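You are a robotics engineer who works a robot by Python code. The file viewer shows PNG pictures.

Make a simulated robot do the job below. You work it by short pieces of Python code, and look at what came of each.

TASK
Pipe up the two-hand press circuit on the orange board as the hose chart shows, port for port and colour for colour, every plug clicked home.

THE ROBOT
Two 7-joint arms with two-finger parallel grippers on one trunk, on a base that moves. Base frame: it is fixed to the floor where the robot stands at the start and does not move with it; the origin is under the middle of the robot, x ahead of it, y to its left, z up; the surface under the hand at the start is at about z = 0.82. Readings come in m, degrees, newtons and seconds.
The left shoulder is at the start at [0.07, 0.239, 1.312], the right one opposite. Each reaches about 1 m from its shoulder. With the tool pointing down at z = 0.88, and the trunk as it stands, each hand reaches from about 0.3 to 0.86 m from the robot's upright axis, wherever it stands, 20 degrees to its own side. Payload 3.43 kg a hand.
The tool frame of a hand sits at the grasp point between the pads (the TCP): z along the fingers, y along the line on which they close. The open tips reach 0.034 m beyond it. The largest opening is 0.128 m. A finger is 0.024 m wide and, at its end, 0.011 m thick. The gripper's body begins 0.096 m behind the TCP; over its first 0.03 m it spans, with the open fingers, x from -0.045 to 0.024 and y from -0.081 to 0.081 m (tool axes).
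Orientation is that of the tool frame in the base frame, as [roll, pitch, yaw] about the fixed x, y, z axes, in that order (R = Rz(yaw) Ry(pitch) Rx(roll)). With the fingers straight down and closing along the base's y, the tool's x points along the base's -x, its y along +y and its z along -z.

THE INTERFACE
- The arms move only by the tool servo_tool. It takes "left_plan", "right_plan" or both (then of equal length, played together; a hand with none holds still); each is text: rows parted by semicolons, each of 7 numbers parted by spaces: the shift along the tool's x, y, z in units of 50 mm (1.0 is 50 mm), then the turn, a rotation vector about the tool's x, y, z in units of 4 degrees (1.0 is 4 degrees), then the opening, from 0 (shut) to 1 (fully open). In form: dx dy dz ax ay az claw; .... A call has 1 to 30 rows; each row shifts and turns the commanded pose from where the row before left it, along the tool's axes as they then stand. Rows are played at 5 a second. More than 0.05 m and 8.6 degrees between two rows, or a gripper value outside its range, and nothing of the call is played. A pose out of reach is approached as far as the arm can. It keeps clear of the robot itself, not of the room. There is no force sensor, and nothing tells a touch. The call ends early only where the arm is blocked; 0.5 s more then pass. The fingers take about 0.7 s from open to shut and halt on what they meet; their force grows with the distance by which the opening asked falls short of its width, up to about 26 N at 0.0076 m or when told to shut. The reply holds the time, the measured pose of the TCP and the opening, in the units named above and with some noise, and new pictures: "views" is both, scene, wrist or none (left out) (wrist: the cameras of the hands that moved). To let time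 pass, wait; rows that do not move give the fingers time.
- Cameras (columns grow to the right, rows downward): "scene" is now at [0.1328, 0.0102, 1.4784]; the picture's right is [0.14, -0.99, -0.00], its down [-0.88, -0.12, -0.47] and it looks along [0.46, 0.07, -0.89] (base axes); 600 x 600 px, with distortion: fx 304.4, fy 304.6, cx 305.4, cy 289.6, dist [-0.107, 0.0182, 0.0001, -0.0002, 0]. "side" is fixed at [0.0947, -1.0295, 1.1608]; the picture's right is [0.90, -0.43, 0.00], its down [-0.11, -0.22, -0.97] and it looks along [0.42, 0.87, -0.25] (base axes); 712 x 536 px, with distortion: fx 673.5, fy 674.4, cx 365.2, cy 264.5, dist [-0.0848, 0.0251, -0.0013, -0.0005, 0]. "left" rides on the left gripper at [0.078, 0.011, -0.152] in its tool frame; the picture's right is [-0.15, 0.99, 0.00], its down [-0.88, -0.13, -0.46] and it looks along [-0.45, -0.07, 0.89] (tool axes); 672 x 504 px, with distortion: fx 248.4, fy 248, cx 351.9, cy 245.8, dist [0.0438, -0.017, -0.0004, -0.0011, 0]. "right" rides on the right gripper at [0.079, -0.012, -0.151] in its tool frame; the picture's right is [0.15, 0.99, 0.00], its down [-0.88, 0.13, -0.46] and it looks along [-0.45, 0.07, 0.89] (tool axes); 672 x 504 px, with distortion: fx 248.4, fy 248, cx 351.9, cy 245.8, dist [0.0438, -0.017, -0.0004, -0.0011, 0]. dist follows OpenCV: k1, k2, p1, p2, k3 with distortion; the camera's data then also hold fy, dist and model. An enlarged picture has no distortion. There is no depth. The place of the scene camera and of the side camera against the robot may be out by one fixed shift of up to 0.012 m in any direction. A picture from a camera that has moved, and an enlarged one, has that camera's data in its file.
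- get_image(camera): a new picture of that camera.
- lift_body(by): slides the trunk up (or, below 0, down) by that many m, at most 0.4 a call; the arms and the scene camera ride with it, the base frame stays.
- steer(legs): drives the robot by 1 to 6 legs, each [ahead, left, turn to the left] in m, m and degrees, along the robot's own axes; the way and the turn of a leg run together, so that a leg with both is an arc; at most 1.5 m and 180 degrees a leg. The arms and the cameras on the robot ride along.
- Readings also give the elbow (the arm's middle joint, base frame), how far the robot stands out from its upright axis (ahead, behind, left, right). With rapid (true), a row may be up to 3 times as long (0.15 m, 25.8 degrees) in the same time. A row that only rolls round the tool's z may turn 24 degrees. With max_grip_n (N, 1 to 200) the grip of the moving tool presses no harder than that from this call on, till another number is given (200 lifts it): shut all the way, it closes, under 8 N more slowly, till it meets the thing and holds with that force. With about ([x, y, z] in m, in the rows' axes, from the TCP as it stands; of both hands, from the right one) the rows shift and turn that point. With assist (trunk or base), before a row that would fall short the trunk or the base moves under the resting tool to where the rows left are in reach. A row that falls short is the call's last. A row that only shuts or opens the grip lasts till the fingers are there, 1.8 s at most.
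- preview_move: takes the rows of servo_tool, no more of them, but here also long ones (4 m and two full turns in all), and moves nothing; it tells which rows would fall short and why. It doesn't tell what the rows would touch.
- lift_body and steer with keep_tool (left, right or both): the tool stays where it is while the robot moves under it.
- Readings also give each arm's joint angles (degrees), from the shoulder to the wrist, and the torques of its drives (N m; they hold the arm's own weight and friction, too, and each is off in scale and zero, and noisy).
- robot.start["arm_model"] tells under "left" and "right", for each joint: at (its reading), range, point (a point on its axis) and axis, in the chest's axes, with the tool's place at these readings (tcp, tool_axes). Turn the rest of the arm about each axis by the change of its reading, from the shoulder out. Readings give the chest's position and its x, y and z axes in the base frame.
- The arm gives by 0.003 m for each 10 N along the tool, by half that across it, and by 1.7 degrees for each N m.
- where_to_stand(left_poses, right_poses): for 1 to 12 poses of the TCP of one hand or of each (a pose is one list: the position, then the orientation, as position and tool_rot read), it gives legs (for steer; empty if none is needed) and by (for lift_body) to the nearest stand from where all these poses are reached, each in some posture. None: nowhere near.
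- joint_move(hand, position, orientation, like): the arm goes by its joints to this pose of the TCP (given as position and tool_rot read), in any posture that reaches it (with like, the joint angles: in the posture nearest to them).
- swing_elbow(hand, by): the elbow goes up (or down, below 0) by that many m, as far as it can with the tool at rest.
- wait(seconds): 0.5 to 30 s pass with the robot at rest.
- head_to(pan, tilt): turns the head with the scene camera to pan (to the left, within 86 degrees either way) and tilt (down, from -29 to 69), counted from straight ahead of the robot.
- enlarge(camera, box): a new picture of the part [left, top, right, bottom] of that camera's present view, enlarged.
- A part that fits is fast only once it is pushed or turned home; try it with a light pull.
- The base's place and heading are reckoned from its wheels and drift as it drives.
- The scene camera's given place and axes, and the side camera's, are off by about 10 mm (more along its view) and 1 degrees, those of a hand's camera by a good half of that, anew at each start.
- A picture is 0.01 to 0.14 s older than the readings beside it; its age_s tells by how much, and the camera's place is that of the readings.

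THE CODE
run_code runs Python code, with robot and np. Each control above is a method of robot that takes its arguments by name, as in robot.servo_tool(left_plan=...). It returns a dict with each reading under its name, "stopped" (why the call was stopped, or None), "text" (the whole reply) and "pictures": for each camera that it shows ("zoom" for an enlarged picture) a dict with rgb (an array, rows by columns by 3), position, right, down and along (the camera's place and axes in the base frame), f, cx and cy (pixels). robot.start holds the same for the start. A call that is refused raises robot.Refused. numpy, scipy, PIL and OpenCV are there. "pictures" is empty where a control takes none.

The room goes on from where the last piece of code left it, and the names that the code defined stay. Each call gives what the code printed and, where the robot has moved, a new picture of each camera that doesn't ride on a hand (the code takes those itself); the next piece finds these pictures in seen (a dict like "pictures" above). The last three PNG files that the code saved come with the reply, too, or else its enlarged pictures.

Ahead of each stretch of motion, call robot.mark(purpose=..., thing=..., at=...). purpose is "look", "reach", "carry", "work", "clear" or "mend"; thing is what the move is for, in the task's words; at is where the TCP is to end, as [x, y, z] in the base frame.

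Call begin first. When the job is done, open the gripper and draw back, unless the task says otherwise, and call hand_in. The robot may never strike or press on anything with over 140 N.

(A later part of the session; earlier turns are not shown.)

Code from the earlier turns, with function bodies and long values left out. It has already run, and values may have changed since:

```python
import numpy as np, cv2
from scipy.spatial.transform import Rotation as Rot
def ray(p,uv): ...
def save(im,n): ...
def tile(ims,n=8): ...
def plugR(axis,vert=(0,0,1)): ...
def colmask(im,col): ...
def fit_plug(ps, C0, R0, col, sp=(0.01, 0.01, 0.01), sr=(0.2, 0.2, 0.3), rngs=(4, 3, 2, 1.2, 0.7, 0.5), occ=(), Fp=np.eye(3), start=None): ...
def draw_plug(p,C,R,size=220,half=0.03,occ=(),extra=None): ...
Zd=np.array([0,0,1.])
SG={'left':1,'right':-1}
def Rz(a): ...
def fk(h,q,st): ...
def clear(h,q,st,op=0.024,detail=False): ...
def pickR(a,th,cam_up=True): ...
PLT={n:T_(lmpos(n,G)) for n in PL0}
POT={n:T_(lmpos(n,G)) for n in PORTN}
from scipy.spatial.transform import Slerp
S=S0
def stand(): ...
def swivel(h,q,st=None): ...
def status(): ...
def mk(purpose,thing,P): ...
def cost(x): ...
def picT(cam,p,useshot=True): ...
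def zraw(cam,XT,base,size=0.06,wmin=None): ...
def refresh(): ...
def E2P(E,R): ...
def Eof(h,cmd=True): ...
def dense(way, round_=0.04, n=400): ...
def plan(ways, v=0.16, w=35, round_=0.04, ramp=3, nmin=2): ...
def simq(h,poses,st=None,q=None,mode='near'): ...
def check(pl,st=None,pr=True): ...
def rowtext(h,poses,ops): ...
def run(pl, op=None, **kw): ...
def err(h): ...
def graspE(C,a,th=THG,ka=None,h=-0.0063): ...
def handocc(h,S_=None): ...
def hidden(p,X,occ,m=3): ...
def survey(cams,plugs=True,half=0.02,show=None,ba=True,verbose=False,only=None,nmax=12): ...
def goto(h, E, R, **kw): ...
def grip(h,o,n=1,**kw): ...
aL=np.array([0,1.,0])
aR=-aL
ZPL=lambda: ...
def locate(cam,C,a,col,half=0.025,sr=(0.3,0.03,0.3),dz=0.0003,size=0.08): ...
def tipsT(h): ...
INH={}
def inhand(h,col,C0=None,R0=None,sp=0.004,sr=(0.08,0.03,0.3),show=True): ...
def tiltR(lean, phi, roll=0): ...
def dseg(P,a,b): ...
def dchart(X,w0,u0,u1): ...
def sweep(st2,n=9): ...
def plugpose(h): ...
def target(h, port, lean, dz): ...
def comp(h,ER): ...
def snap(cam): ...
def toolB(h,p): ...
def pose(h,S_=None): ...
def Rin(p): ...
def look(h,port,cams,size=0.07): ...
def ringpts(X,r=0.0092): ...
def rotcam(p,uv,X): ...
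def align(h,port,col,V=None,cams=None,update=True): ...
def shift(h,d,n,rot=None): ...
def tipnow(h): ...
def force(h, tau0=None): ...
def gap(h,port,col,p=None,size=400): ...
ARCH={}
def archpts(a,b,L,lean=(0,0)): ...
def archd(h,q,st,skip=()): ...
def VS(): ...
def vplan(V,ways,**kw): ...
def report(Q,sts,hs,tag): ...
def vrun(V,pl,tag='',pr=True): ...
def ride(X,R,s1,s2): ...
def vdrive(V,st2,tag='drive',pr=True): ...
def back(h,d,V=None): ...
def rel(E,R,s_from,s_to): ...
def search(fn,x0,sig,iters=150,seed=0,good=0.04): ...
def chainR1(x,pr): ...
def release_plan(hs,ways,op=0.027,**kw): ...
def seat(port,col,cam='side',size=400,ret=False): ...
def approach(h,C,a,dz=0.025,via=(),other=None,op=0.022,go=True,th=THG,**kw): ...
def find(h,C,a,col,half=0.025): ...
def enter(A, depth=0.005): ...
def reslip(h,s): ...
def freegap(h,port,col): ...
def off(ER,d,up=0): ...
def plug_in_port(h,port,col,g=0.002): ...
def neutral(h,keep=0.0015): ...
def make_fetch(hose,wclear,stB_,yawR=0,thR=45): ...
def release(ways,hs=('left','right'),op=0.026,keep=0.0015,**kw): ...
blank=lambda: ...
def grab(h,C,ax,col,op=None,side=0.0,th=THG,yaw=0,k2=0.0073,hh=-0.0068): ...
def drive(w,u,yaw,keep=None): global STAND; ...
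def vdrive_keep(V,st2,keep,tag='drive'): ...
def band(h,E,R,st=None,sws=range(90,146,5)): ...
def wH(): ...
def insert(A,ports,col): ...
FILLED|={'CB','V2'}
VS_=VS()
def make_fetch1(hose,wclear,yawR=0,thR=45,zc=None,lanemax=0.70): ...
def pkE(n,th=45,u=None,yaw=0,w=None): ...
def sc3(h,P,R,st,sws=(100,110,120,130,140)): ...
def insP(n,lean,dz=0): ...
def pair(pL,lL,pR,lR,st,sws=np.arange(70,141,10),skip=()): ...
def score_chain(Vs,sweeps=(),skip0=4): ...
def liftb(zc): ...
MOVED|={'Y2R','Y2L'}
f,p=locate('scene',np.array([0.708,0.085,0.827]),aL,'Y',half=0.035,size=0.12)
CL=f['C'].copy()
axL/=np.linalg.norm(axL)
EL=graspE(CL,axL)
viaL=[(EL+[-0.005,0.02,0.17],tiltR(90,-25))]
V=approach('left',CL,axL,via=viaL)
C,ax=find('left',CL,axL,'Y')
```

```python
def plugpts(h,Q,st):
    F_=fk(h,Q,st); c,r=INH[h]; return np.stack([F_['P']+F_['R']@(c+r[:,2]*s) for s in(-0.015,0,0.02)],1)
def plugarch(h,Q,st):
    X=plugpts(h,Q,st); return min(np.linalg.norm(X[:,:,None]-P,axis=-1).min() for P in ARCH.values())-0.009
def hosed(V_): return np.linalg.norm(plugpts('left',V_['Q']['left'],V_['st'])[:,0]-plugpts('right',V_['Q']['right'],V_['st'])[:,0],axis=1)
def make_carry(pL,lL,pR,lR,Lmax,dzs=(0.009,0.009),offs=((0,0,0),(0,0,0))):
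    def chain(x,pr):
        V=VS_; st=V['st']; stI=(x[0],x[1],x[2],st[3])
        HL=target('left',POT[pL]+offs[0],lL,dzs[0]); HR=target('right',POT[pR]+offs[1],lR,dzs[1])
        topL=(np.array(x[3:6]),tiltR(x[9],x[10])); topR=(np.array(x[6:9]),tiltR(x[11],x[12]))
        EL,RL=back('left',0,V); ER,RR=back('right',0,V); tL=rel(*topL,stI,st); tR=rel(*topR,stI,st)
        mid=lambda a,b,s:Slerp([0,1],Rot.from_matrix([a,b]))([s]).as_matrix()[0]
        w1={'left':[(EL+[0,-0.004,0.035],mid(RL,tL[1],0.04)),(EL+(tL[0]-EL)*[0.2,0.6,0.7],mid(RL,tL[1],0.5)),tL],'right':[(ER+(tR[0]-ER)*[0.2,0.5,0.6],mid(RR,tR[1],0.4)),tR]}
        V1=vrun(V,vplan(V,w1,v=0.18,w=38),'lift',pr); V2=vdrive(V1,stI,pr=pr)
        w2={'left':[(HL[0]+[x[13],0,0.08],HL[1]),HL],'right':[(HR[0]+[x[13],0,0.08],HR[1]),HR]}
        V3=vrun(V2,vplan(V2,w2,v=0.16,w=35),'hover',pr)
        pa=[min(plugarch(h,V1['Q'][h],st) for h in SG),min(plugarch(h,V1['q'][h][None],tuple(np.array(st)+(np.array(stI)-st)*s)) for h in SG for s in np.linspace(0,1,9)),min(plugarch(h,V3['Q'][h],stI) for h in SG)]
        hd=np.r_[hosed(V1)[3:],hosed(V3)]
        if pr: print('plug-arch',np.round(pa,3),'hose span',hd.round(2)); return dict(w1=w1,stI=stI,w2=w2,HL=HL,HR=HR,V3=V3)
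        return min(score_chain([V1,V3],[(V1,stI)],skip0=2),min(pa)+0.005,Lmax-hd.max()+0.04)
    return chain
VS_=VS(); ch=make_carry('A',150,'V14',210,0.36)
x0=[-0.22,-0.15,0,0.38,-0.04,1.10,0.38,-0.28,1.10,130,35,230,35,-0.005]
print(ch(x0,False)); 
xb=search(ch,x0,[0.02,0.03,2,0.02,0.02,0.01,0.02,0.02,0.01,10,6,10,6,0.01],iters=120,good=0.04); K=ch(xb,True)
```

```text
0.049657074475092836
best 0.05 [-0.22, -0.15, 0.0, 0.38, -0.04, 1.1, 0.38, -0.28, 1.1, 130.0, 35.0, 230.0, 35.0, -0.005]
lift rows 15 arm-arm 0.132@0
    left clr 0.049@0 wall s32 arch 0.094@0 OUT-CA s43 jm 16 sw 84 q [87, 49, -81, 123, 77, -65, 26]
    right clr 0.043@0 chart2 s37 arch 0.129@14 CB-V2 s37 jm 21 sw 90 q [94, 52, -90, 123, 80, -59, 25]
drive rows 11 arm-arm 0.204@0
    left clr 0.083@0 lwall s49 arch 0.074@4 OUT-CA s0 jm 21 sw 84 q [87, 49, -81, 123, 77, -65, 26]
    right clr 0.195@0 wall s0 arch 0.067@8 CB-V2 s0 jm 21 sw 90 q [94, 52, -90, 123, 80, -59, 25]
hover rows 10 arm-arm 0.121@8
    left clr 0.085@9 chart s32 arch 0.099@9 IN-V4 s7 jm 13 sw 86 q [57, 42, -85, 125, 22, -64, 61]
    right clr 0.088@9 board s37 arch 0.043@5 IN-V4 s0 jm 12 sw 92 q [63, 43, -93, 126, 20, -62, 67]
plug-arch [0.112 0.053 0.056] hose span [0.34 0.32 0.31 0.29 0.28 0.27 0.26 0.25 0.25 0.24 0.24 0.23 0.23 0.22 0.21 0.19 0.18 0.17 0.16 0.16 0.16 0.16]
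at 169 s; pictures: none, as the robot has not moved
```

```python
mk('carry','yellow hose A-V14',E2P(*K['HR']))
run(plan(K['w1'],v=0.18,w=38)); status()
im1=snap('side')['rgb'].copy()
tips_=[plugpose(h)[0][2] for h in SG]; print(tips_)
save(im1,'z1')
```

```text
t 173.3 stand [ 0.016 -0.071 -5.743  1.291]
left E [ 0.6255 -0.0184  1.099 ] z [ 0.324 -0.472 -0.82 ] x [-0.463  0.677 -0.572] op 0.0145 q [ 90.  50. -85. 124.  78. -63.  28.] sw 87 clr 0.079 lwall 0.294
right E [ 0.6013 -0.2614  1.0998] z [ 0.411  0.402 -0.818] x [-0.585 -0.572 -0.575] op 0.0145 q [ 92.  52. -87. 124.  79. -61.  25.] sw 88 clr 0.201 wall 0.297
[np.float64(1.0955294967963158), np.float64(1.0975181336098396)]
at 173 s; pictures: scene, side, z1.png
```

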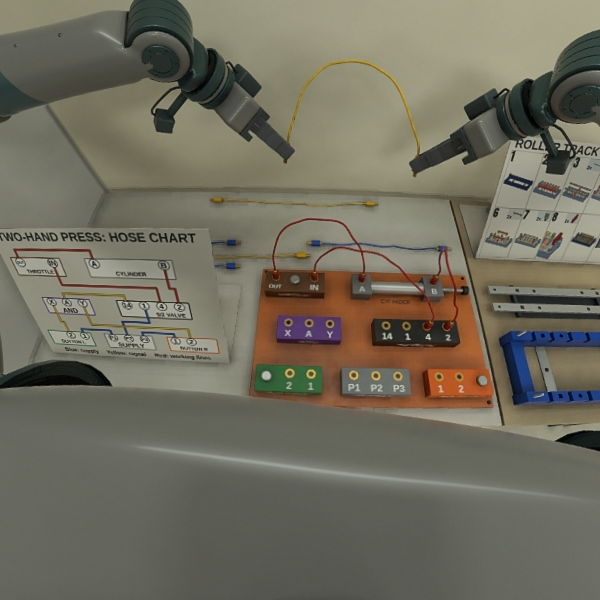

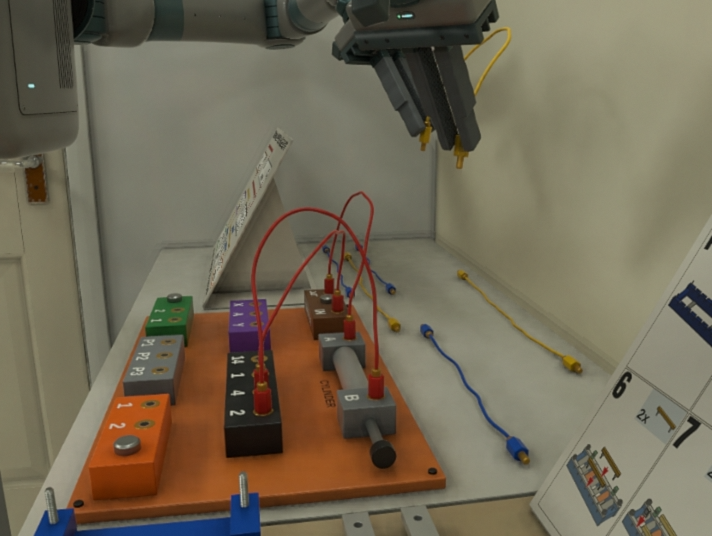

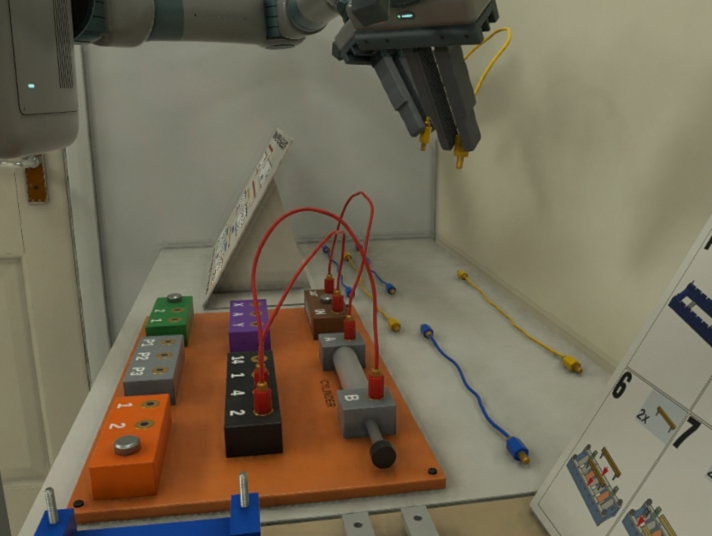

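```python
drive(*K['stI'][:3]); survey(['scene'],nmax=6); status()
for h in SG: INH[h],_=inhand(h,'Y',sp=0.001,sr=(0.03,0.01,0.3))
def hover(ports,leans,dz=0.009,up=0.08,dw=-0.005,go=True,**kw):
    H={h:comp(h,target(h,ports[h],leans[h],dz)) for h in ports}
    pl=plan({h:[(H[h][0]+[dw,0,up],H[h][1]),H[h]] for h in H},**{**dict(v=0.16,w=35),**kw}); V=vrun(VS(),pl)
    if go and V: run(pl)
    return V
PT={'left':'A','right':'V14'}; LE={'left':150,'right':210}
hover(PT,LE); status()
AL={h:align(h,PT[h],'Y') for h in SG}
save(tile(AL['left']['ims']+AL['right']['ims'],3),'z1')
```

```text
scene 5 of 6 P1 Y3R B1R R2 B3R | mean offset mm [-1.7 -0.5 -0. ] sd [0.2 0.1 0. ]
t 175.8 stand [-0.221 -0.151 -0.309  1.29 ]
left E [ 0.3776 -0.0399  1.0991] z [ 0.366 -0.439 -0.82 ] x [-0.528  0.628 -0.572] op 0.0145 q [ 90.  50. -85. 124.  78. -63.  28.] sw 87 clr 0.121 chart 0.295
right E [ 0.3763 -0.2822  1.1001] z [ 0.371  0.441 -0.817] x [-0.525 -0.626 -0.576] op 0.0145 q [ 92.  52. -87. 124.  79. -61.  25.] sw 88 clr 0.275 model 0.298
left in hand [ 0.73 -0.61 37.73] axis [0.7156 0.0006 0.6985] pitch 45.7 tip [17.95 -0.59 54.54] n 132 rms 0.069
right in hand [-0.37  0.19 37.81] axis [0.7229 0.0171 0.6907] pitch 46.3 tip [17.03  0.6  54.43] n 131 rms 0.078
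 rows 10 arm-arm 0.122@8
    left clr 0.084@9 chart s32 arch 0.099@9 IN-V4 s7 jm 13 sw 89 q [59, 43, -88, 125, 21, -62, 64]
    right clr 0.084@9 board s37 arch 0.044@5 IN-V4 s0 jm 12 sw 90 q [60, 43, -90, 125, 19, -62, 65]
t 178.5 stand [-0.221 -0.151 -0.309  1.289]
left E [ 0.3785 -0.0712  0.9007] z [ 0.619 -0.362 -0.697] x [-0.603  0.349 -0.717] op 0.0145 q [ 61.  43. -90. 126.  20. -62.  66.] sw 90 clr 0.087 chart 0.229
right E [ 0.3766 -0.2378  0.8994] z [ 0.631  0.351 -0.692] x [-0.592 -0.359 -0.721] op 0.0145 q [ 61.  44. -91. 126.  18. -62.  66.] sw 91 clr 0.088 board 0.226
left A tip-port mm [-0.42  0.8  10.28] axis [ 0.001 -0.004 -1.   ] shift [-1.3  0.8  1. ] {'left': 88, 'right': 70} left(-0.1,0.8) right(0.3,-1.7) side no ring
right V14 tip-port mm [-2.26  0.61  9.74] axis [-0.001  0.001 -1.   ] shift [-2.1 -0.5  0.9] {'right': 118, 'left': 75, 'side': 31} right(0.6,-0.6) left(-0.5,1.3) side(-0.0,-0.0)
at 178 s; pictures: scene, side, z1.png
```

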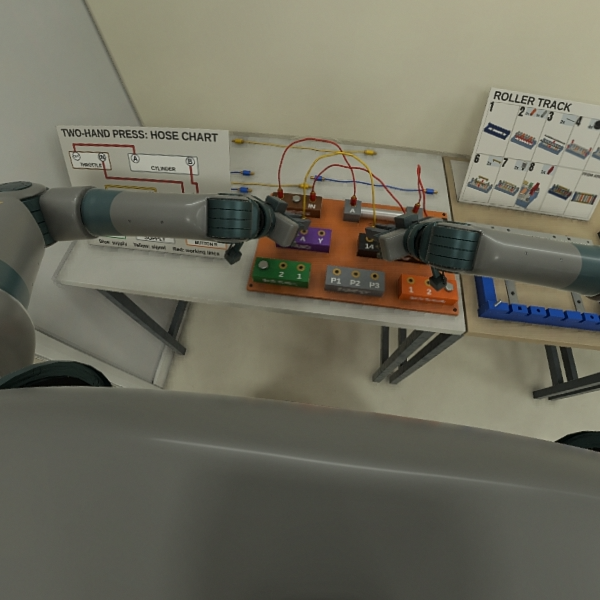

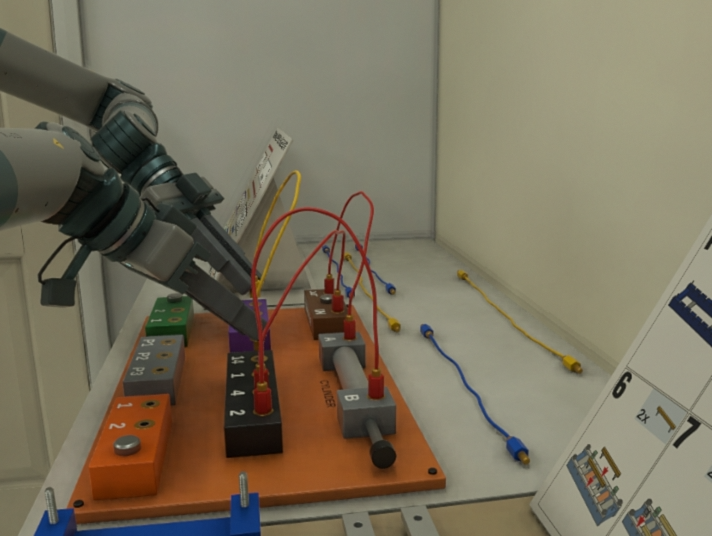

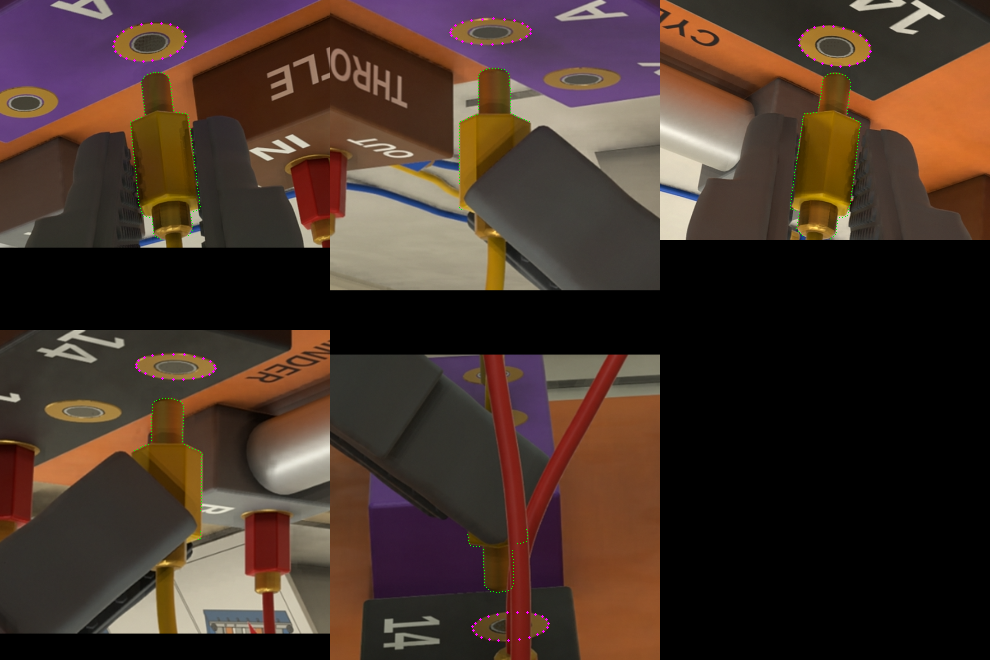

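```python
mk('work','yellow hose A-V14',E2P(*target('right','V14',210,-0.013)))
ok=insert(AL,PT,'Y'); print(ok); status()
```

```text
left A gap mm 9.00 (score 0.91) slip 0.08 tilt [ 0.012 -0.006] plug n 83 F [-0.1  0.4  3.3] err z 3.13
right V14 gap mm 9.50 (score 0.90) slip 0.07 tilt [0.009 0.002] plug n 98 F [1.  1.4 3.5] err z 3.81
left A gap mm 0.40 (score 0.89) slip 0.06 tilt [ 0.02  -0.007] plug n 68 F [-4.4  4.2 16.7] err z 6.75
right V14 gap mm 1.00 (score 0.34) slip -0.02 tilt [0.023 0.002] plug n 85 F [ 1.1 -1.1 17.2] err z 10.46
True
t 181.1 stand [-0.221 -0.151 -0.309  1.288]
left E [ 0.3791 -0.0721  0.876 ] z [ 0.633 -0.362 -0.684] x [-0.592  0.344 -0.729] op 0.0145 q [ 58.  42. -90. 123.  16. -60.  66.] sw 90 clr 0.062 board 0.235
right E [ 0.3789 -0.2379  0.878 ] z [ 0.645  0.36  -0.674] x [-0.576 -0.351 -0.738] op 0.0145 q [ 59.  43. -92. 124.  14. -59.  67.] sw 92 clr 0.059 board 0.234
at 181 s; pictures: scene, side, z1.png
```

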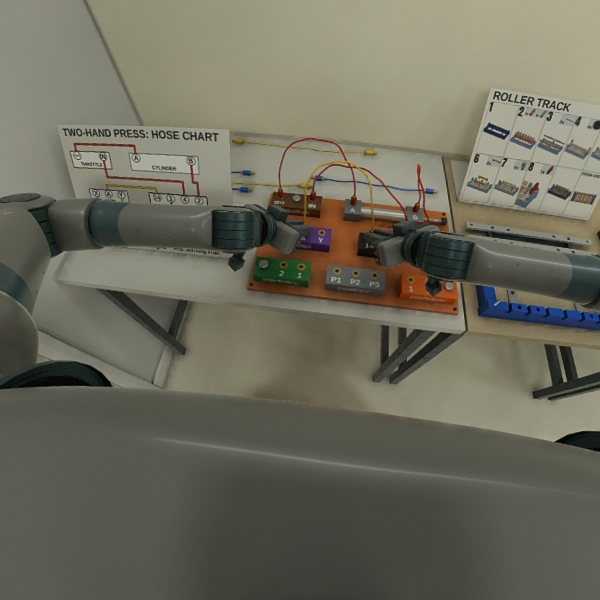

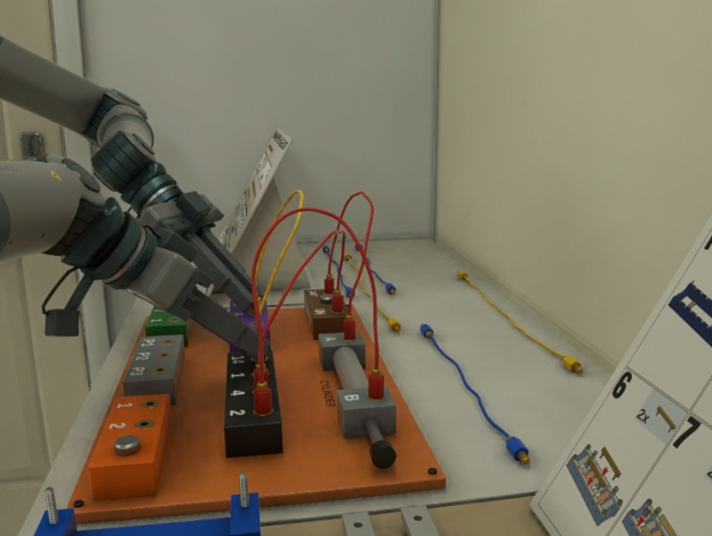

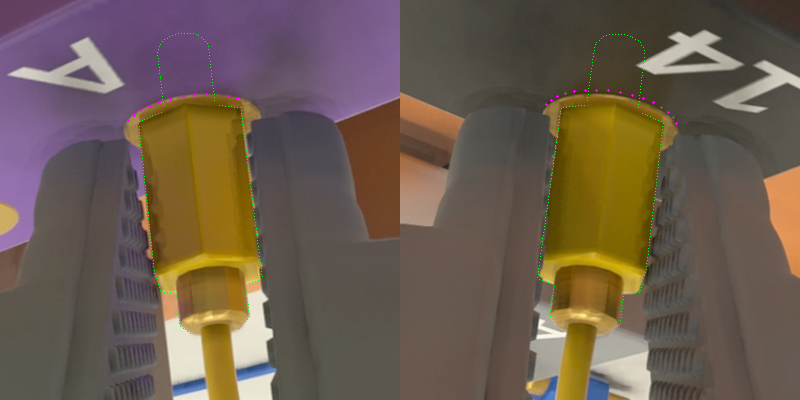

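```python
FILLED|={'A','V14'}; ARCH['A-V14']=archpts('A','V14',0.40,lean=(0.15,0)); print(ARCH['A-V14'].max(0))
_cm=colmask
def colmask(im,col):
    m=_cm(im,col)
    if col=='brass': m=m&(im.max(-1)>62)
    return m
oth=lambda h:'right' if h=='left' else 'left'
SD={'left':1,'right':-1}; LN={'left':90,'right':270}; AX={'left':aL,'right':aR}
def make_fetch2(hose,h1,wclear,zc=None,yaw1=0,th1=45,yaw2=0):
    h2=oth(h1); s=SD[h1]; C1=PLT[hose+h1[0].upper()]; C2=PLT[hose+h2[0].upper()]; a1=Rz(yaw1)@AX[h1]; Eg=graspE(C1,a1,th1); Lh=abs(C1[1]-C2[1]); a2=Rz(yaw2)@AX[h2]
    def chain(x,pr):
        V=VS_; st=V['st']; stA=(x[0],x[1],x[2],zc or st[3])
        pre1=(np.array([Eg[0]-0.04,Eg[1]+x[8],1.115]),tiltR(LN[h1],x[9])); pre2=(np.array(x[3:6]),tiltR(x[6],x[7]))
        w1={h1:wclear[h1]+[rel(*pre1,stA,st)],h2:wclear[h2]+[rel(*pre2,stA,st)]}
        V1=vrun(V,vplan(V,w1,v=0.2,w=40),'clear',pr); V2=vdrive(V1,stA,pr=pr)
        via1=[(Eg+[-0.005,x[8]*0.5,0.14],tiltR(LN[h1]+yaw1,-th1+10))]
        V3=vrun(V2,vplan(V2,{h1:via1+[(Eg+[0,0,0.03],pickR(a1,th1)),(Eg,pickR(a1,th1))]}),'pick1',pr)
        hold=(np.array([x[10],x[11],0.935]),tiltR(LN[h1]+x[13],x[12]))
        w4={h1:[(Eg+[0,0,0.035],tiltR(LN[h1]+yaw1,-th1+5)),((Eg+hold[0])/2*[1,1,0]+[0,0,0.915],tiltR(LN[h1]+(yaw1+x[13])/2,(x[12]-th1)/2+4)),hold]}
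        V4=vrun(V3,vplan(V3,w4),'lift1',pr); u2=x[11]-s*(Lh-0.06); u2=max(u2,C2[1]) if s>0 else min(u2,C2[1])
        k=min(1,abs(u2-C2[1])/Lh); Cn=np.array([C2[0]+(x[10]-C2[0])*k*0.6,u2,C2[2]]); E2=graspE(Cn,a2)
        via2=[(E2+[-0.005,-s*0.02,0.17],tiltR(LN[h2]+yaw2,-25))]
        V6=vrun(V4,vplan(V4,{h2:via2+[(E2+[0,0,0.04],pickR(a2,45)),(E2,pickR(a2,45))]}),'pick2',pr)
        if pr: print('second plug',Cn); return dict(w1=w1,stA=stA,via1=via1,w4=w4,via2=via2,Cn=Cn,V6=V6,Eg=Eg,a1=a1,h1=h1,h2=h2)
        leg=np.hypot(x[0]-0.24,x[1]+0.42)-0.355
        return min(score_chain([V1,V3,V4,V6],[(V1,stA)]),leg+0.04,0.065-x[0])
    return chain
VS_=VS(); VS_['cmd']={h:neutral(h) for h in SG}
bl=back('left',0.07,VS_); br=back('right',0.07,VS_)
wc={'left':[bl,(bl[0]+[-0.01,0.01,0.11],tiltR(135,30))],'right':[br,(br[0]+[-0.01,-0.01,0.11],tiltR(225,30))]}
ch=make_fetch2('B3','left',wc)
x0=[-0.03,-0.15,-3, 0.57,-0.40,1.13,270,-10, 0.02,-20, 0.62,0.0,30,0]
print(ch(x0,False)); F=ch(x0,True)
```

```text
[ 0.4038 -0.0729  1.0582]
0.03332924212726638
clear rows 16 arm-arm 0.084@15
    left clr 0.071@0 board s37 arch 0.007@0 A-V14 s0 jm 7 sw 94 q [101, 18, -94, 92, 96, -108, -14]
    right clr 0.070@0 board s37 arch 0.007@0 A-V14 s7 jm 8 sw 94 q [104, 35, -94, 98, 97, -101, -30]
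drive rows 11 arm-arm 0.084@0
    left clr 0.129@1 chart s7 arch 0.081@8 OUT-CA s0 jm 7 sw 94 q [101, 18, -94, 92, 96, -108, -14]
    right clr 0.179@10 chart2 s0 arch 0.061@1 CB-V2 s0 jm 14 sw 94 q [104, 35, -94, 98, 97, -101, -30]
pick1 rows 12 arm-arm 0.066@4
    left clr 0.052@11 board s14 arch 0.025@11 OUT-CA s44 jm 7 sw 121 q [77, -8, -118, 51, 77, -103, -24]
lift1 rows 14 arm-arm 0.097@1
    left clr 0.052@13 chart s46 arch 0.026@4 OUT-CA s24 jm 12 sw 86 q [75, 47, -85, 92, 101, -63, -49]
pick2 rows 14 arm-arm 0.044@13
    right clr 0.051@13 board s22 arch 0.017@13 OUT-CA s42 jm 12 sw 124 q [77, -9, -119, 52, 75, -101, -27]
second plug [ 0.6151 -0.2746  0.8269]
at 181 s; pictures: none, as the robot has not moved
```

```python
sig=[0.02,0.03,4, 0.02,0.03,0.015,10,12, 0.03,10, 0.02,0.03,6,8]
xb=search(ch,x0,sig,iters=300,good=0.05); F=ch(xb,True)
```

```text
best 0.042 [0.002, -0.15, -1.851, 0.56, -0.441, 1.139, 268.162, 14.706, -0.002, -15.838, 0.626, 0.017, 37.45, -14.664]
clear rows 15 arm-arm 0.128@0
    left clr 0.071@0 board s37 arch 0.008@0 A-V14 s0 jm 9 sw 93 q [102, 17, -93, 97, 99, -105, -9]
    right clr 0.069@0 board s37 arch 0.007@0 A-V14 s7 jm 9 sw 87 q [98, 56, -84, 106, 107, -90, -38]
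drive rows 11 arm-arm 0.231@0
    left clr 0.162@3 chart s7 arch 0.076@3 A-V14 s0 jm 10 sw 93 q [102, 17, -93, 97, 99, -105, -9]
    right clr 0.171@10 chart2 s0 arch 0.095@3 CB-V2 s0 jm 25 sw 87 q [98, 56, -84, 106, 107, -90, -38]
pick1 rows 12 arm-arm 0.123@7
    left clr 0.052@11 board s14 arch 0.033@11 OUT-CA s44 jm 9 sw 123 q [78, -7, -119, 59, 79, -103, -18]
lift1 rows 15 arm-arm 0.143@1
    left clr 0.042@14 chart s47 arch 0.025@5 OUT-CA s14 jm 12 sw 85 q [73, 47, -83, 85, 115, -69, -73]
pick2 rows 16 arm-arm 0.052@15
    right clr 0.053@15 board s22 arch 0.023@15 OUT-CA s42 jm 11 sw 124 q [78, -7, -119, 61, 77, -103, -20]
second plug [ 0.6171 -0.2576  0.8269]
at 181 s; pictures: none, as the robot has not moved
```

```python
mk('clear','yellow hose A-V14',E2P(*F['w1']['left'][-1]))
ok=release(F['w1'],v=0.2,w=40); print(ok); status()
ims=[seat(p,'Y','scene') for p in('A','V14')]+[seat(p,'Y','side') for p in('A','V14')]
save(tile(ims,4),'z1')
```

```text
True
t 185.9 stand [-0.221 -0.151 -0.309  1.29 ]
left E [ 0.3507 -0.072   1.114 ] z [-0.002  0.276 -0.961] x [-0.03   0.961  0.276] op 0.0258 q [ 105.   17.  -97.   98.  101. -101.   -8.] sw 97 clr 0.178 chart 0.313
right E [ 0.3458 -0.4283  1.1403] z [-0.001  0.255 -0.967] x [-0.011 -0.967 -0.255] op 0.0255 q [101.  57. -88. 107. 108. -88. -38.] sw 89 clr 0.231 model 0.376
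A scene face above port mm -0.07 ring gap -1.70 (0.70) xy [-0.4 -0.5] tilt [-0.03 -0.03] n 53 rms 0.129
V14 scene face above port mm 0.16 ring gap -0.35 (0.88) xy [-0.3  0. ] tilt [ 0.002 -0.001] n 44 rms 0.102
A side face above port mm -0.08 ring gap -0.15 (0.65) xy [-0.  -0.2] tilt [0.002 0.004] n 69 rms 0.104
V14 side face above port mm 0.02 ring gap 0.25 (0.70) xy [ 0.  -0.1] tilt [0.001 0.001] n 67 rms 0.039
at 186 s; pictures: scene, side, z1.png
```

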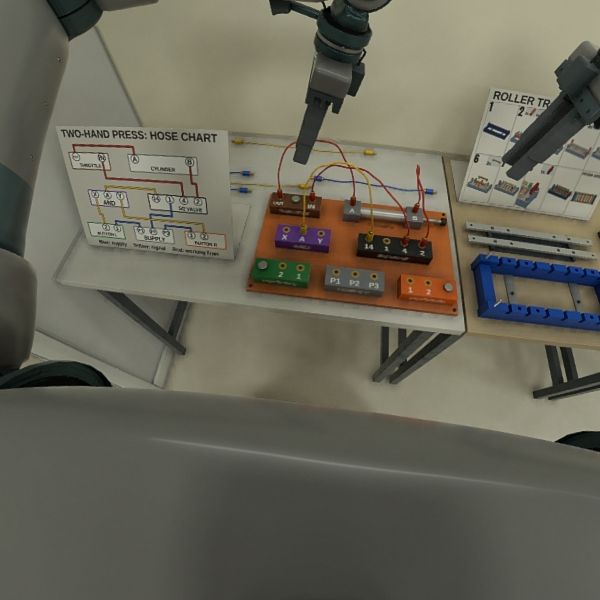

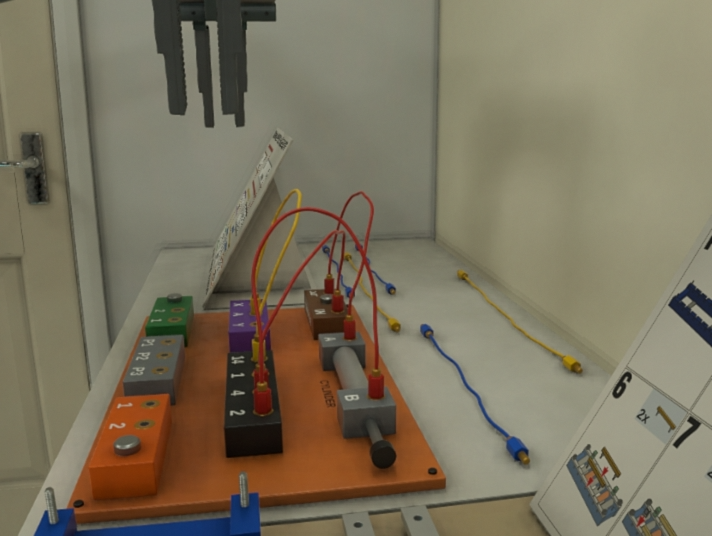

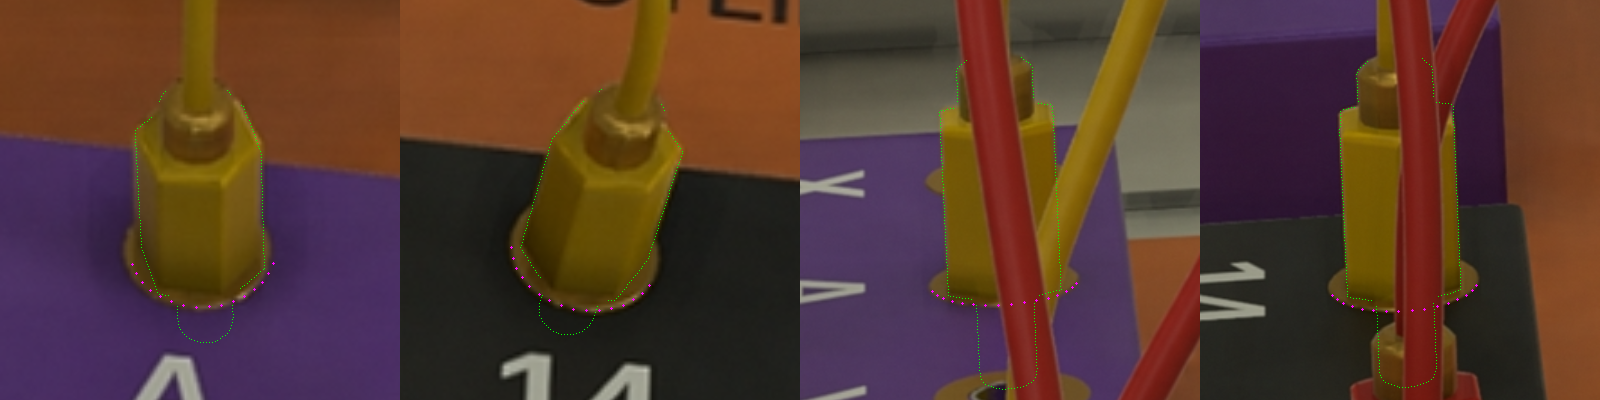

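```python
mk('reach','blue hose plug for P2',E2P(F['Eg'],pickR(F['a1'],45)))
drive(*F['stA'][:3]); survey(['scene'],nmax=6); status()
C=PLT['B3L'].copy(); V=approach('left',C,aL,via=F['via1']); MOVED|={'B3L','B3R'}; status()
C,ax=find('left',C,aL,'B'); print(C-PLT['B3L'])
```

```text
scene 5 of 6 P1 Y3R B1R R2 B3R | mean offset mm [ 2.8  0.9 -0. ] sd [0.1 0.1 0. ]
t 188.4 stand [ 0.002 -0.148 -1.207  1.29 ]
left E [ 0.5797 -0.0848  1.1143] z [ 0.003  0.274 -0.962] x [-0.008  0.962  0.274] op 0.0258 q [ 105.   17.  -97.   98.  101. -101.   -9.] sw 97 clr 0.18 wall 0.313
right E [ 0.5658 -0.4392  1.1399] z [ 0.003  0.251 -0.968] x [-0.032 -0.967 -0.251] op 0.0255 q [101.  57. -88. 106. 108. -88. -38.] sw 89 clr 0.176 chart2 0.377
 rows 11 arm-arm 0.118@7
    left clr 0.070@10 board s14 arch 0.035@8 OUT-CA s24 jm 11 sw 126 q [81, -8, -121, 60, 83, -103, -17]
t 191.1 stand [ 0.002 -0.148 -1.207  1.291]
left E [ 0.6159 -0.084   0.8547] z [ 0.001  0.706 -0.709] x [0.003 0.709 0.706] op 0.0218 q [  83.   -8. -124.   64.   87. -101.  -15.] sw 130 clr 0.07 board 0.284
right E [ 0.5651 -0.4398  1.1408] z [ 0.006  0.254 -0.967] x [-0.033 -0.967 -0.254] op 0.0255 q [102.  56. -88. 107. 108. -88. -38.] sw 89 clr 0.178 chart2 0.375
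plug [ 0.6159 -0.0832  0.826 ] axis [ 0.0078  0.9998 -0.0186] roll 0.1 n 133 rms 0.056
[ 0.      0.0006 -0.0009]
at 191 s; pictures: scene, side, z1.png
```

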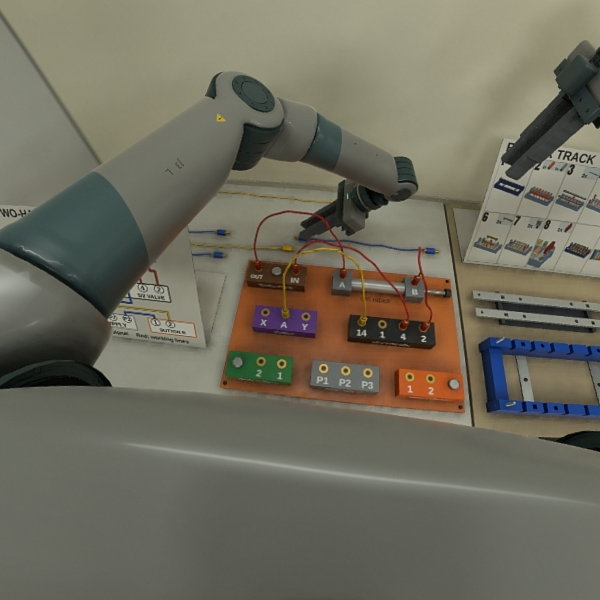

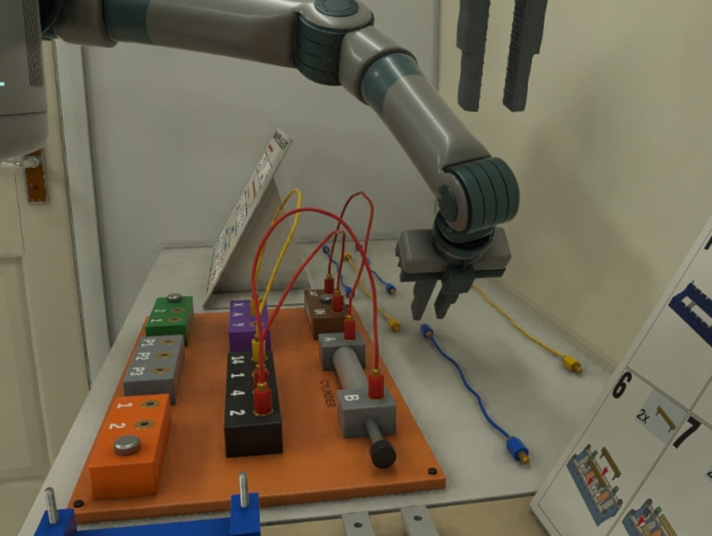

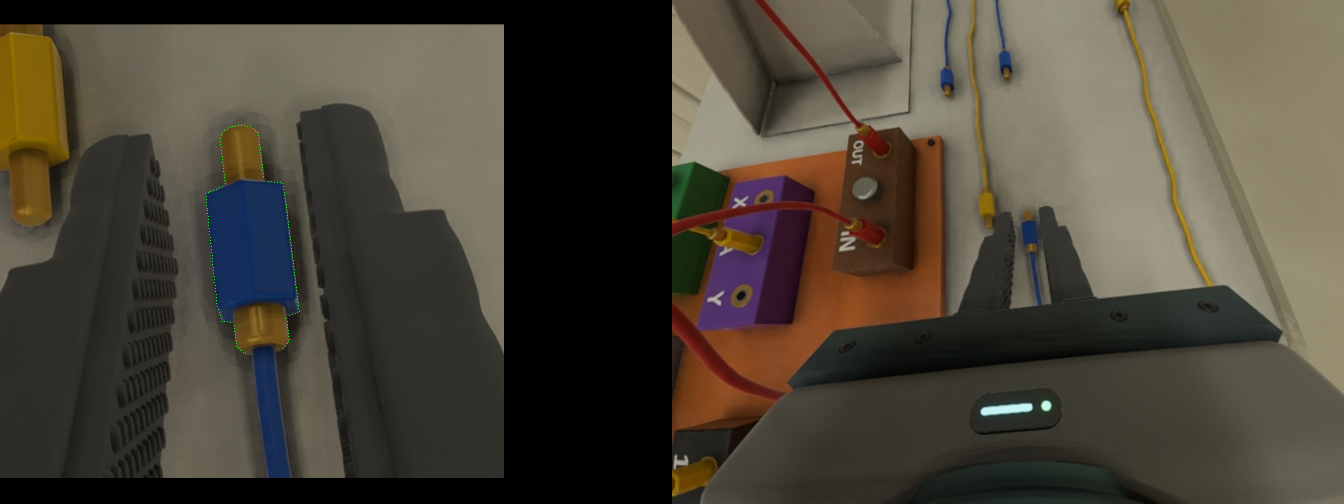

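```python
grab('left',C,ax,'B',op=0.022,k2=0.0068); status()
band('left',*F['w4']['left'][-1],sws=range(70,121,5))
pl=plan(F['w4'],v=0.16,w=35); V=vrun(VS(),pl)
```

```text
rows 5 arm-arm 0.134@0
    left clr 0.050@4 board s14 arch 0.038@4 OUT-CA s44 jm 13 sw 130 q [79, -10, -124, 56, 84, -100, -18]
opening 0.0146 E-target [0.2 1.6 0.7]
left in hand [-2.1  -0.25 35.93] axis [0.708  0.0091 0.7062] pitch 45.1 tip [14.94 -0.03 52.93] n 132 rms 0.066
expected [ 0.    0.   36.38] K2 along 8.6 K depth 5.6
t 192.9 stand [ 0.002 -0.148 -1.207  1.291]
left E [ 0.6161 -0.0832  0.8284] z [ 0.001  0.706 -0.708] x [0.003 0.708 0.706] op 0.0146 q [  81.   -9. -125.   61.   85. -100.  -16.] sw 130 clr 0.05 board 0.278
right E [ 0.565  -0.4398  1.141 ] z [ 0.005  0.254 -0.967] x [-0.034 -0.967 -0.254] op 0.0255 q [102.  56. -88. 107. 108. -88. -38.] sw 89 clr 0.178 chart2 0.375
left [(70, -11, 35), (75, 5, 38), (80, 23, 42), (85, 41, 45), (90, 57, 45), (95, 73, 41), (100, 89, 37), (105, 91, 32), (110, 92, 27), (115, 93, 21), (120, 94, 15)]
 rows 15 arm-arm 0.138@1
    left clr 0.056@14 chart s48 arch 0.025@5 OUT-CA s14 jm 13 sw 89 q [76, 46, -89, 84, 118, -66, -75]
at 193 s; pictures: scene, side, z1.png
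```

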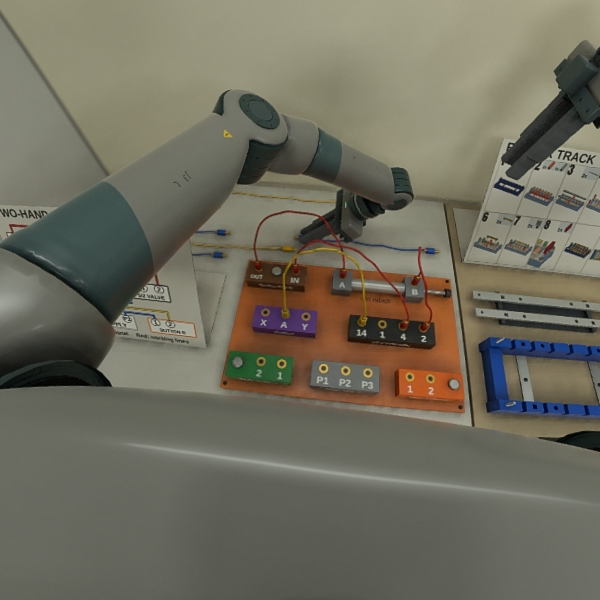

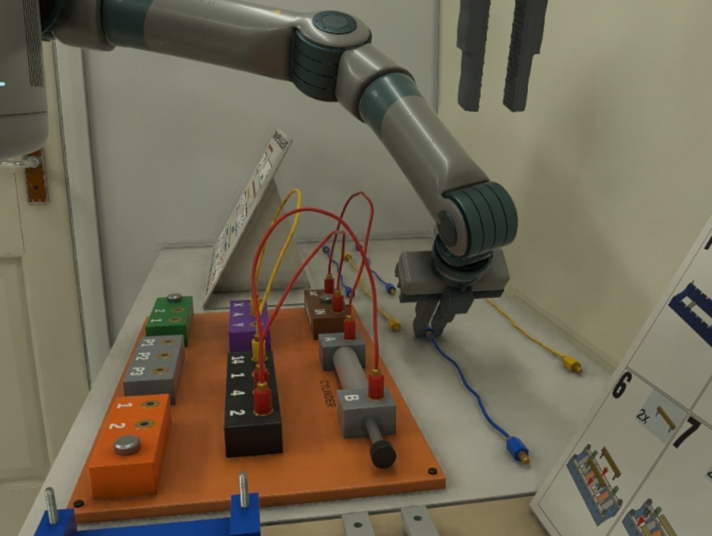

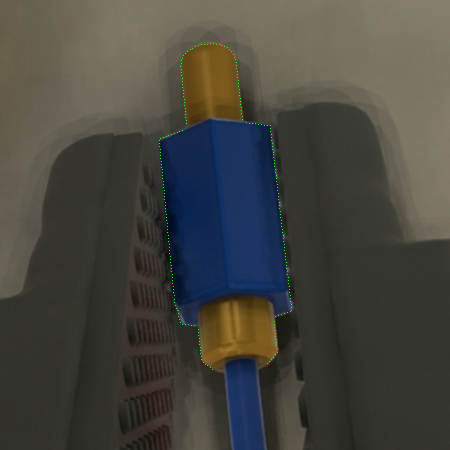

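```python
mk('carry','blue hose for P2-V1',pl['left'][-1][0]); run(pl); status()
f,p=locate('scene',F['Cn'],aR,'B',half=0.035,size=0.12)
save(draw_plug(p,f['C'],f['R'],500,0.06),'z1')
```

```text
t 197.0 stand [ 0.002 -0.148 -1.207  1.29 ]
left E [0.6268 0.0165 0.9362] z [-0.148 -0.589 -0.795] x [ 0.2    0.769 -0.607] op 0.0146 q [ 77.  47. -91.  87. 118. -65. -74.] sw 91 clr 0.062 chart 0.376
right E [ 0.5653 -0.4381  1.1417] z [ 0.006  0.252 -0.968] x [-0.033 -0.967 -0.252] op 0.0255 q [101.  57. -88. 106. 108. -88. -38.] sw 89 clr 0.176 chart2 0.377
plug [ 0.6162 -0.2346  0.8268] axis [-0.1357 -0.9884 -0.0688] roll -5.5 n 108 rms 0.104
at 197 s; pictures: scene, side, z1.png
```

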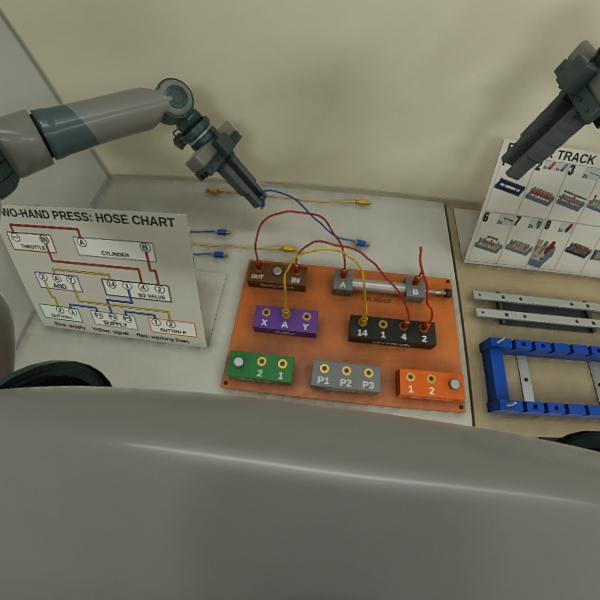

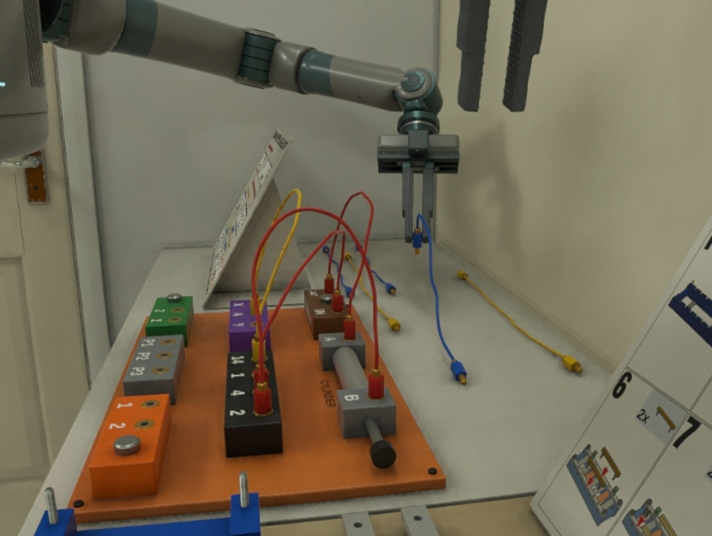

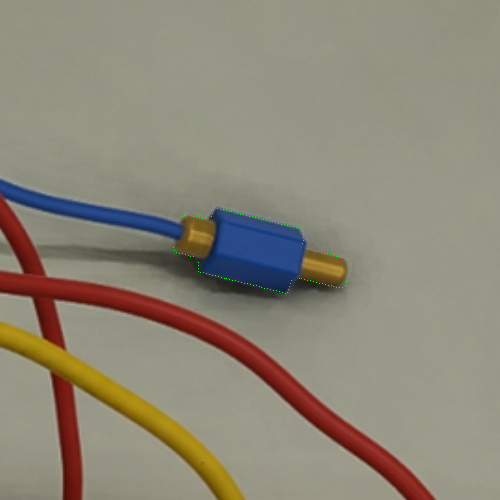

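```python
ps=[picT(c,zraw(c,[f['C']],snap(c),0.08)) for c in('scene','side')]
f2=fit_plug(ps,f['C'],f['R'],'B',sp=(0.005,0.005,0.005),sr=(0.3,0.3,0.3)); print(f2['C'],f2['R'][:,2],f2['R'][:,0],f2['n'],f2['rms'])
pz=picT('scene',zraw('scene',[np.array([0.62,-0.11,0.89])],snap('scene'),0.26))
m=colmask(pz['rgb'],'B'); ys,xs=np.nonzero(m); c,v=ray(pz,np.c_[xs,ys].astype(float)); 
n=np.array([1,-0.04,0]); t_=((np.array([0.616,-0.235,0])-c)@n)/(v@n); X=c+v*t_[:,None]
for u in np.arange(-0.23,0.02,0.02):
    k=abs(X[:,1]-u)<0.003
    if k.any(): print('%.2f:%.3f'%(u,np.median(X[k,2])),end=' ')
save(tile([draw_plug(p_,f2['C'],f2['R'],400,0.04) for p_ in ps],2),'z1')
```

```text
[ 0.6144 -0.2339  0.8293] [ 0.0029 -0.9708 -0.2398] [ 0.0655 -0.2391  0.9688] 201 0.09166102124275124
-0.23:0.828 -0.21:0.833 -0.19:0.835 -0.17:0.842 -0.15:0.857 -0.13:0.880 -0.11:0.901 -0.09:0.926 -0.07:0.951 -0.05:0.967 -0.03:0.974 -0.01:0.977 0.01:0.946
at 197 s; pictures: z1.png
```

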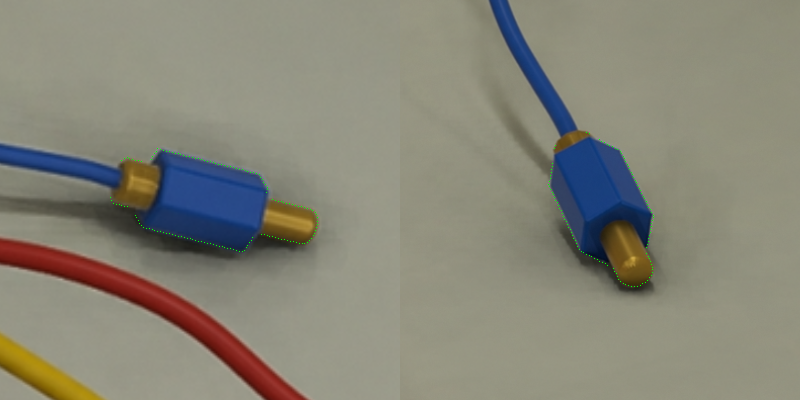

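```python
def grasp3(C,a,k2=0.0073,hh=-0.0068,th=45):
    a=a/np.linalg.norm(a); n=Zd-a*(a@Zd); n/=np.linalg.norm(n); t=np.radians(th); e=a*np.cos(t)+n*np.sin(t); z=a*np.sin(t)-n*np.cos(t)
    return C+a*(k2-0.024*np.cos(t))+n*hh+0.012*e,np.c_[e,np.cross(z,e),z]
def find3(h,C,a,col,others=('side',)):
    p=picT(h,zraw(h,[C],snap(h),0.07)); ps=[p]
    f=fit_plug([p],C,plugR(a),col,sp=(0.006,0.006,0.0006),sr=(0.2,0.04,0.3))
    print('hand only',f['C'],f['R'][:,2],'roll',np.degrees(f['x'][5]).round(1),f['n'],round(f['rms'],3))
    save(tile([draw_plug(p,f['C'],f['R'],504,0.045),snap(h)['rgb']],2),'z1'); return f['C'].copy(),f['R'][:,2].copy()
def grab3(h,C,a,col,op=0.022,k2=0.007,hh=-0.0072,th=45):
    Eg,Rg=grasp3(C,a,k2,hh,th); low=min((Eg+Rg[:,0]*s)[2] for s in(-0.012,0.012))
    if low<0.8201: Eg=Eg+[0,0,0.8201-low]
    Ec,Rc=comp(h,(Eg,Rg)); E0,_=Eof(h); far=np.linalg.norm((E0-Ec)[:2])>0.005
    pl=plan({h:([(Ec+[0,0,0.018],Rc)] if far else [])+[(Ec,Rc)]},v=0.07,round_=0.012,ramp=2.5); vrun(VS(),pl)
    N=len(pl[h]); pl[h]+=[pl[h][-1]]*2; run(pl,{h:[op]*(N+1)+[0.0]})
    print('opening',S[h+'_opening'],'E-target',((Eof(h,False)[0]-Eg)*1000).round(1),'low %.4f'%low)
    c0=Rg.T@(C-E2P(Eg,Rg)); c0[1]=0
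    INH[h],im=inhand(h,col,c0,Rin(90-th),sp=0.001,sr=(0.03,0.01,0.3)); c,r=INH[h]; K2=np.array([0.012,0,0.034])-c; K=np.array([-0.012,0,0.034])-c
    print('expected',(c0*1000).round(2),'K2 along %.1f'%(K2@r[:,2]*1000),'K depth %.1f'%(-K@r[:,0]*1000)); save(im,'z1')
C2=f2['C'].copy(); a2=f2['R'][:,2].copy(); E2,R2_=grasp3(C2,a2)
pl=plan({'right':[(E2+[-0.005,-0.03,0.17],tiltR(270,-18)),(E2+[0,0,0.025],R2_)]},v=0.18,w=38,ramp=3.5); V=vrun(VS(),pl)
V_=vrun(V,vplan(V,{'right':[(E2,R2_)]}))
mk('reach','blue hose plug for V1',E2P(E2,R2_)); run(pl,{'right':0.022}); status()
C,ax=find3('right',C2,a2,'B')
```

```text
rows 14 arm-arm 0.109@13
    right clr 0.094@13 board s22 arch 0.026@11 OUT-CA s23 jm 19 sw 118 q [84, 1, -114, 73, 82, -95, -16]
 rows 3 arm-arm 0.099@2
    right clr 0.073@2 board s22 arch 0.026@2 OUT-CA s40 jm 21 sw 119 q [81, 0, -115, 71, 80, -93, -16]
t 201.0 stand [ 0.002 -0.148 -1.207  1.293]
left E [0.6264 0.0175 0.9358] z [-0.149 -0.59  -0.793] x [ 0.199  0.768 -0.609] op 0.0146 q [ 77.  47. -91.  87. 118. -64. -74.] sw 91 clr 0.063 chart 0.376
right E [ 0.6167 -0.2334  0.8577] z [-0.003 -0.514 -0.858] x [-0.001 -0.858  0.514] op 0.0215 q [  83.    1. -114.   75.   81.  -95.  -15.] sw 117 clr 0.094 board 0.296
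hand only [ 0.6148 -0.2351  0.8291] [ 0.0128 -0.9662 -0.2573] roll 0.3 131 0.067
at 201 s; pictures: scene, side, z1.png
```

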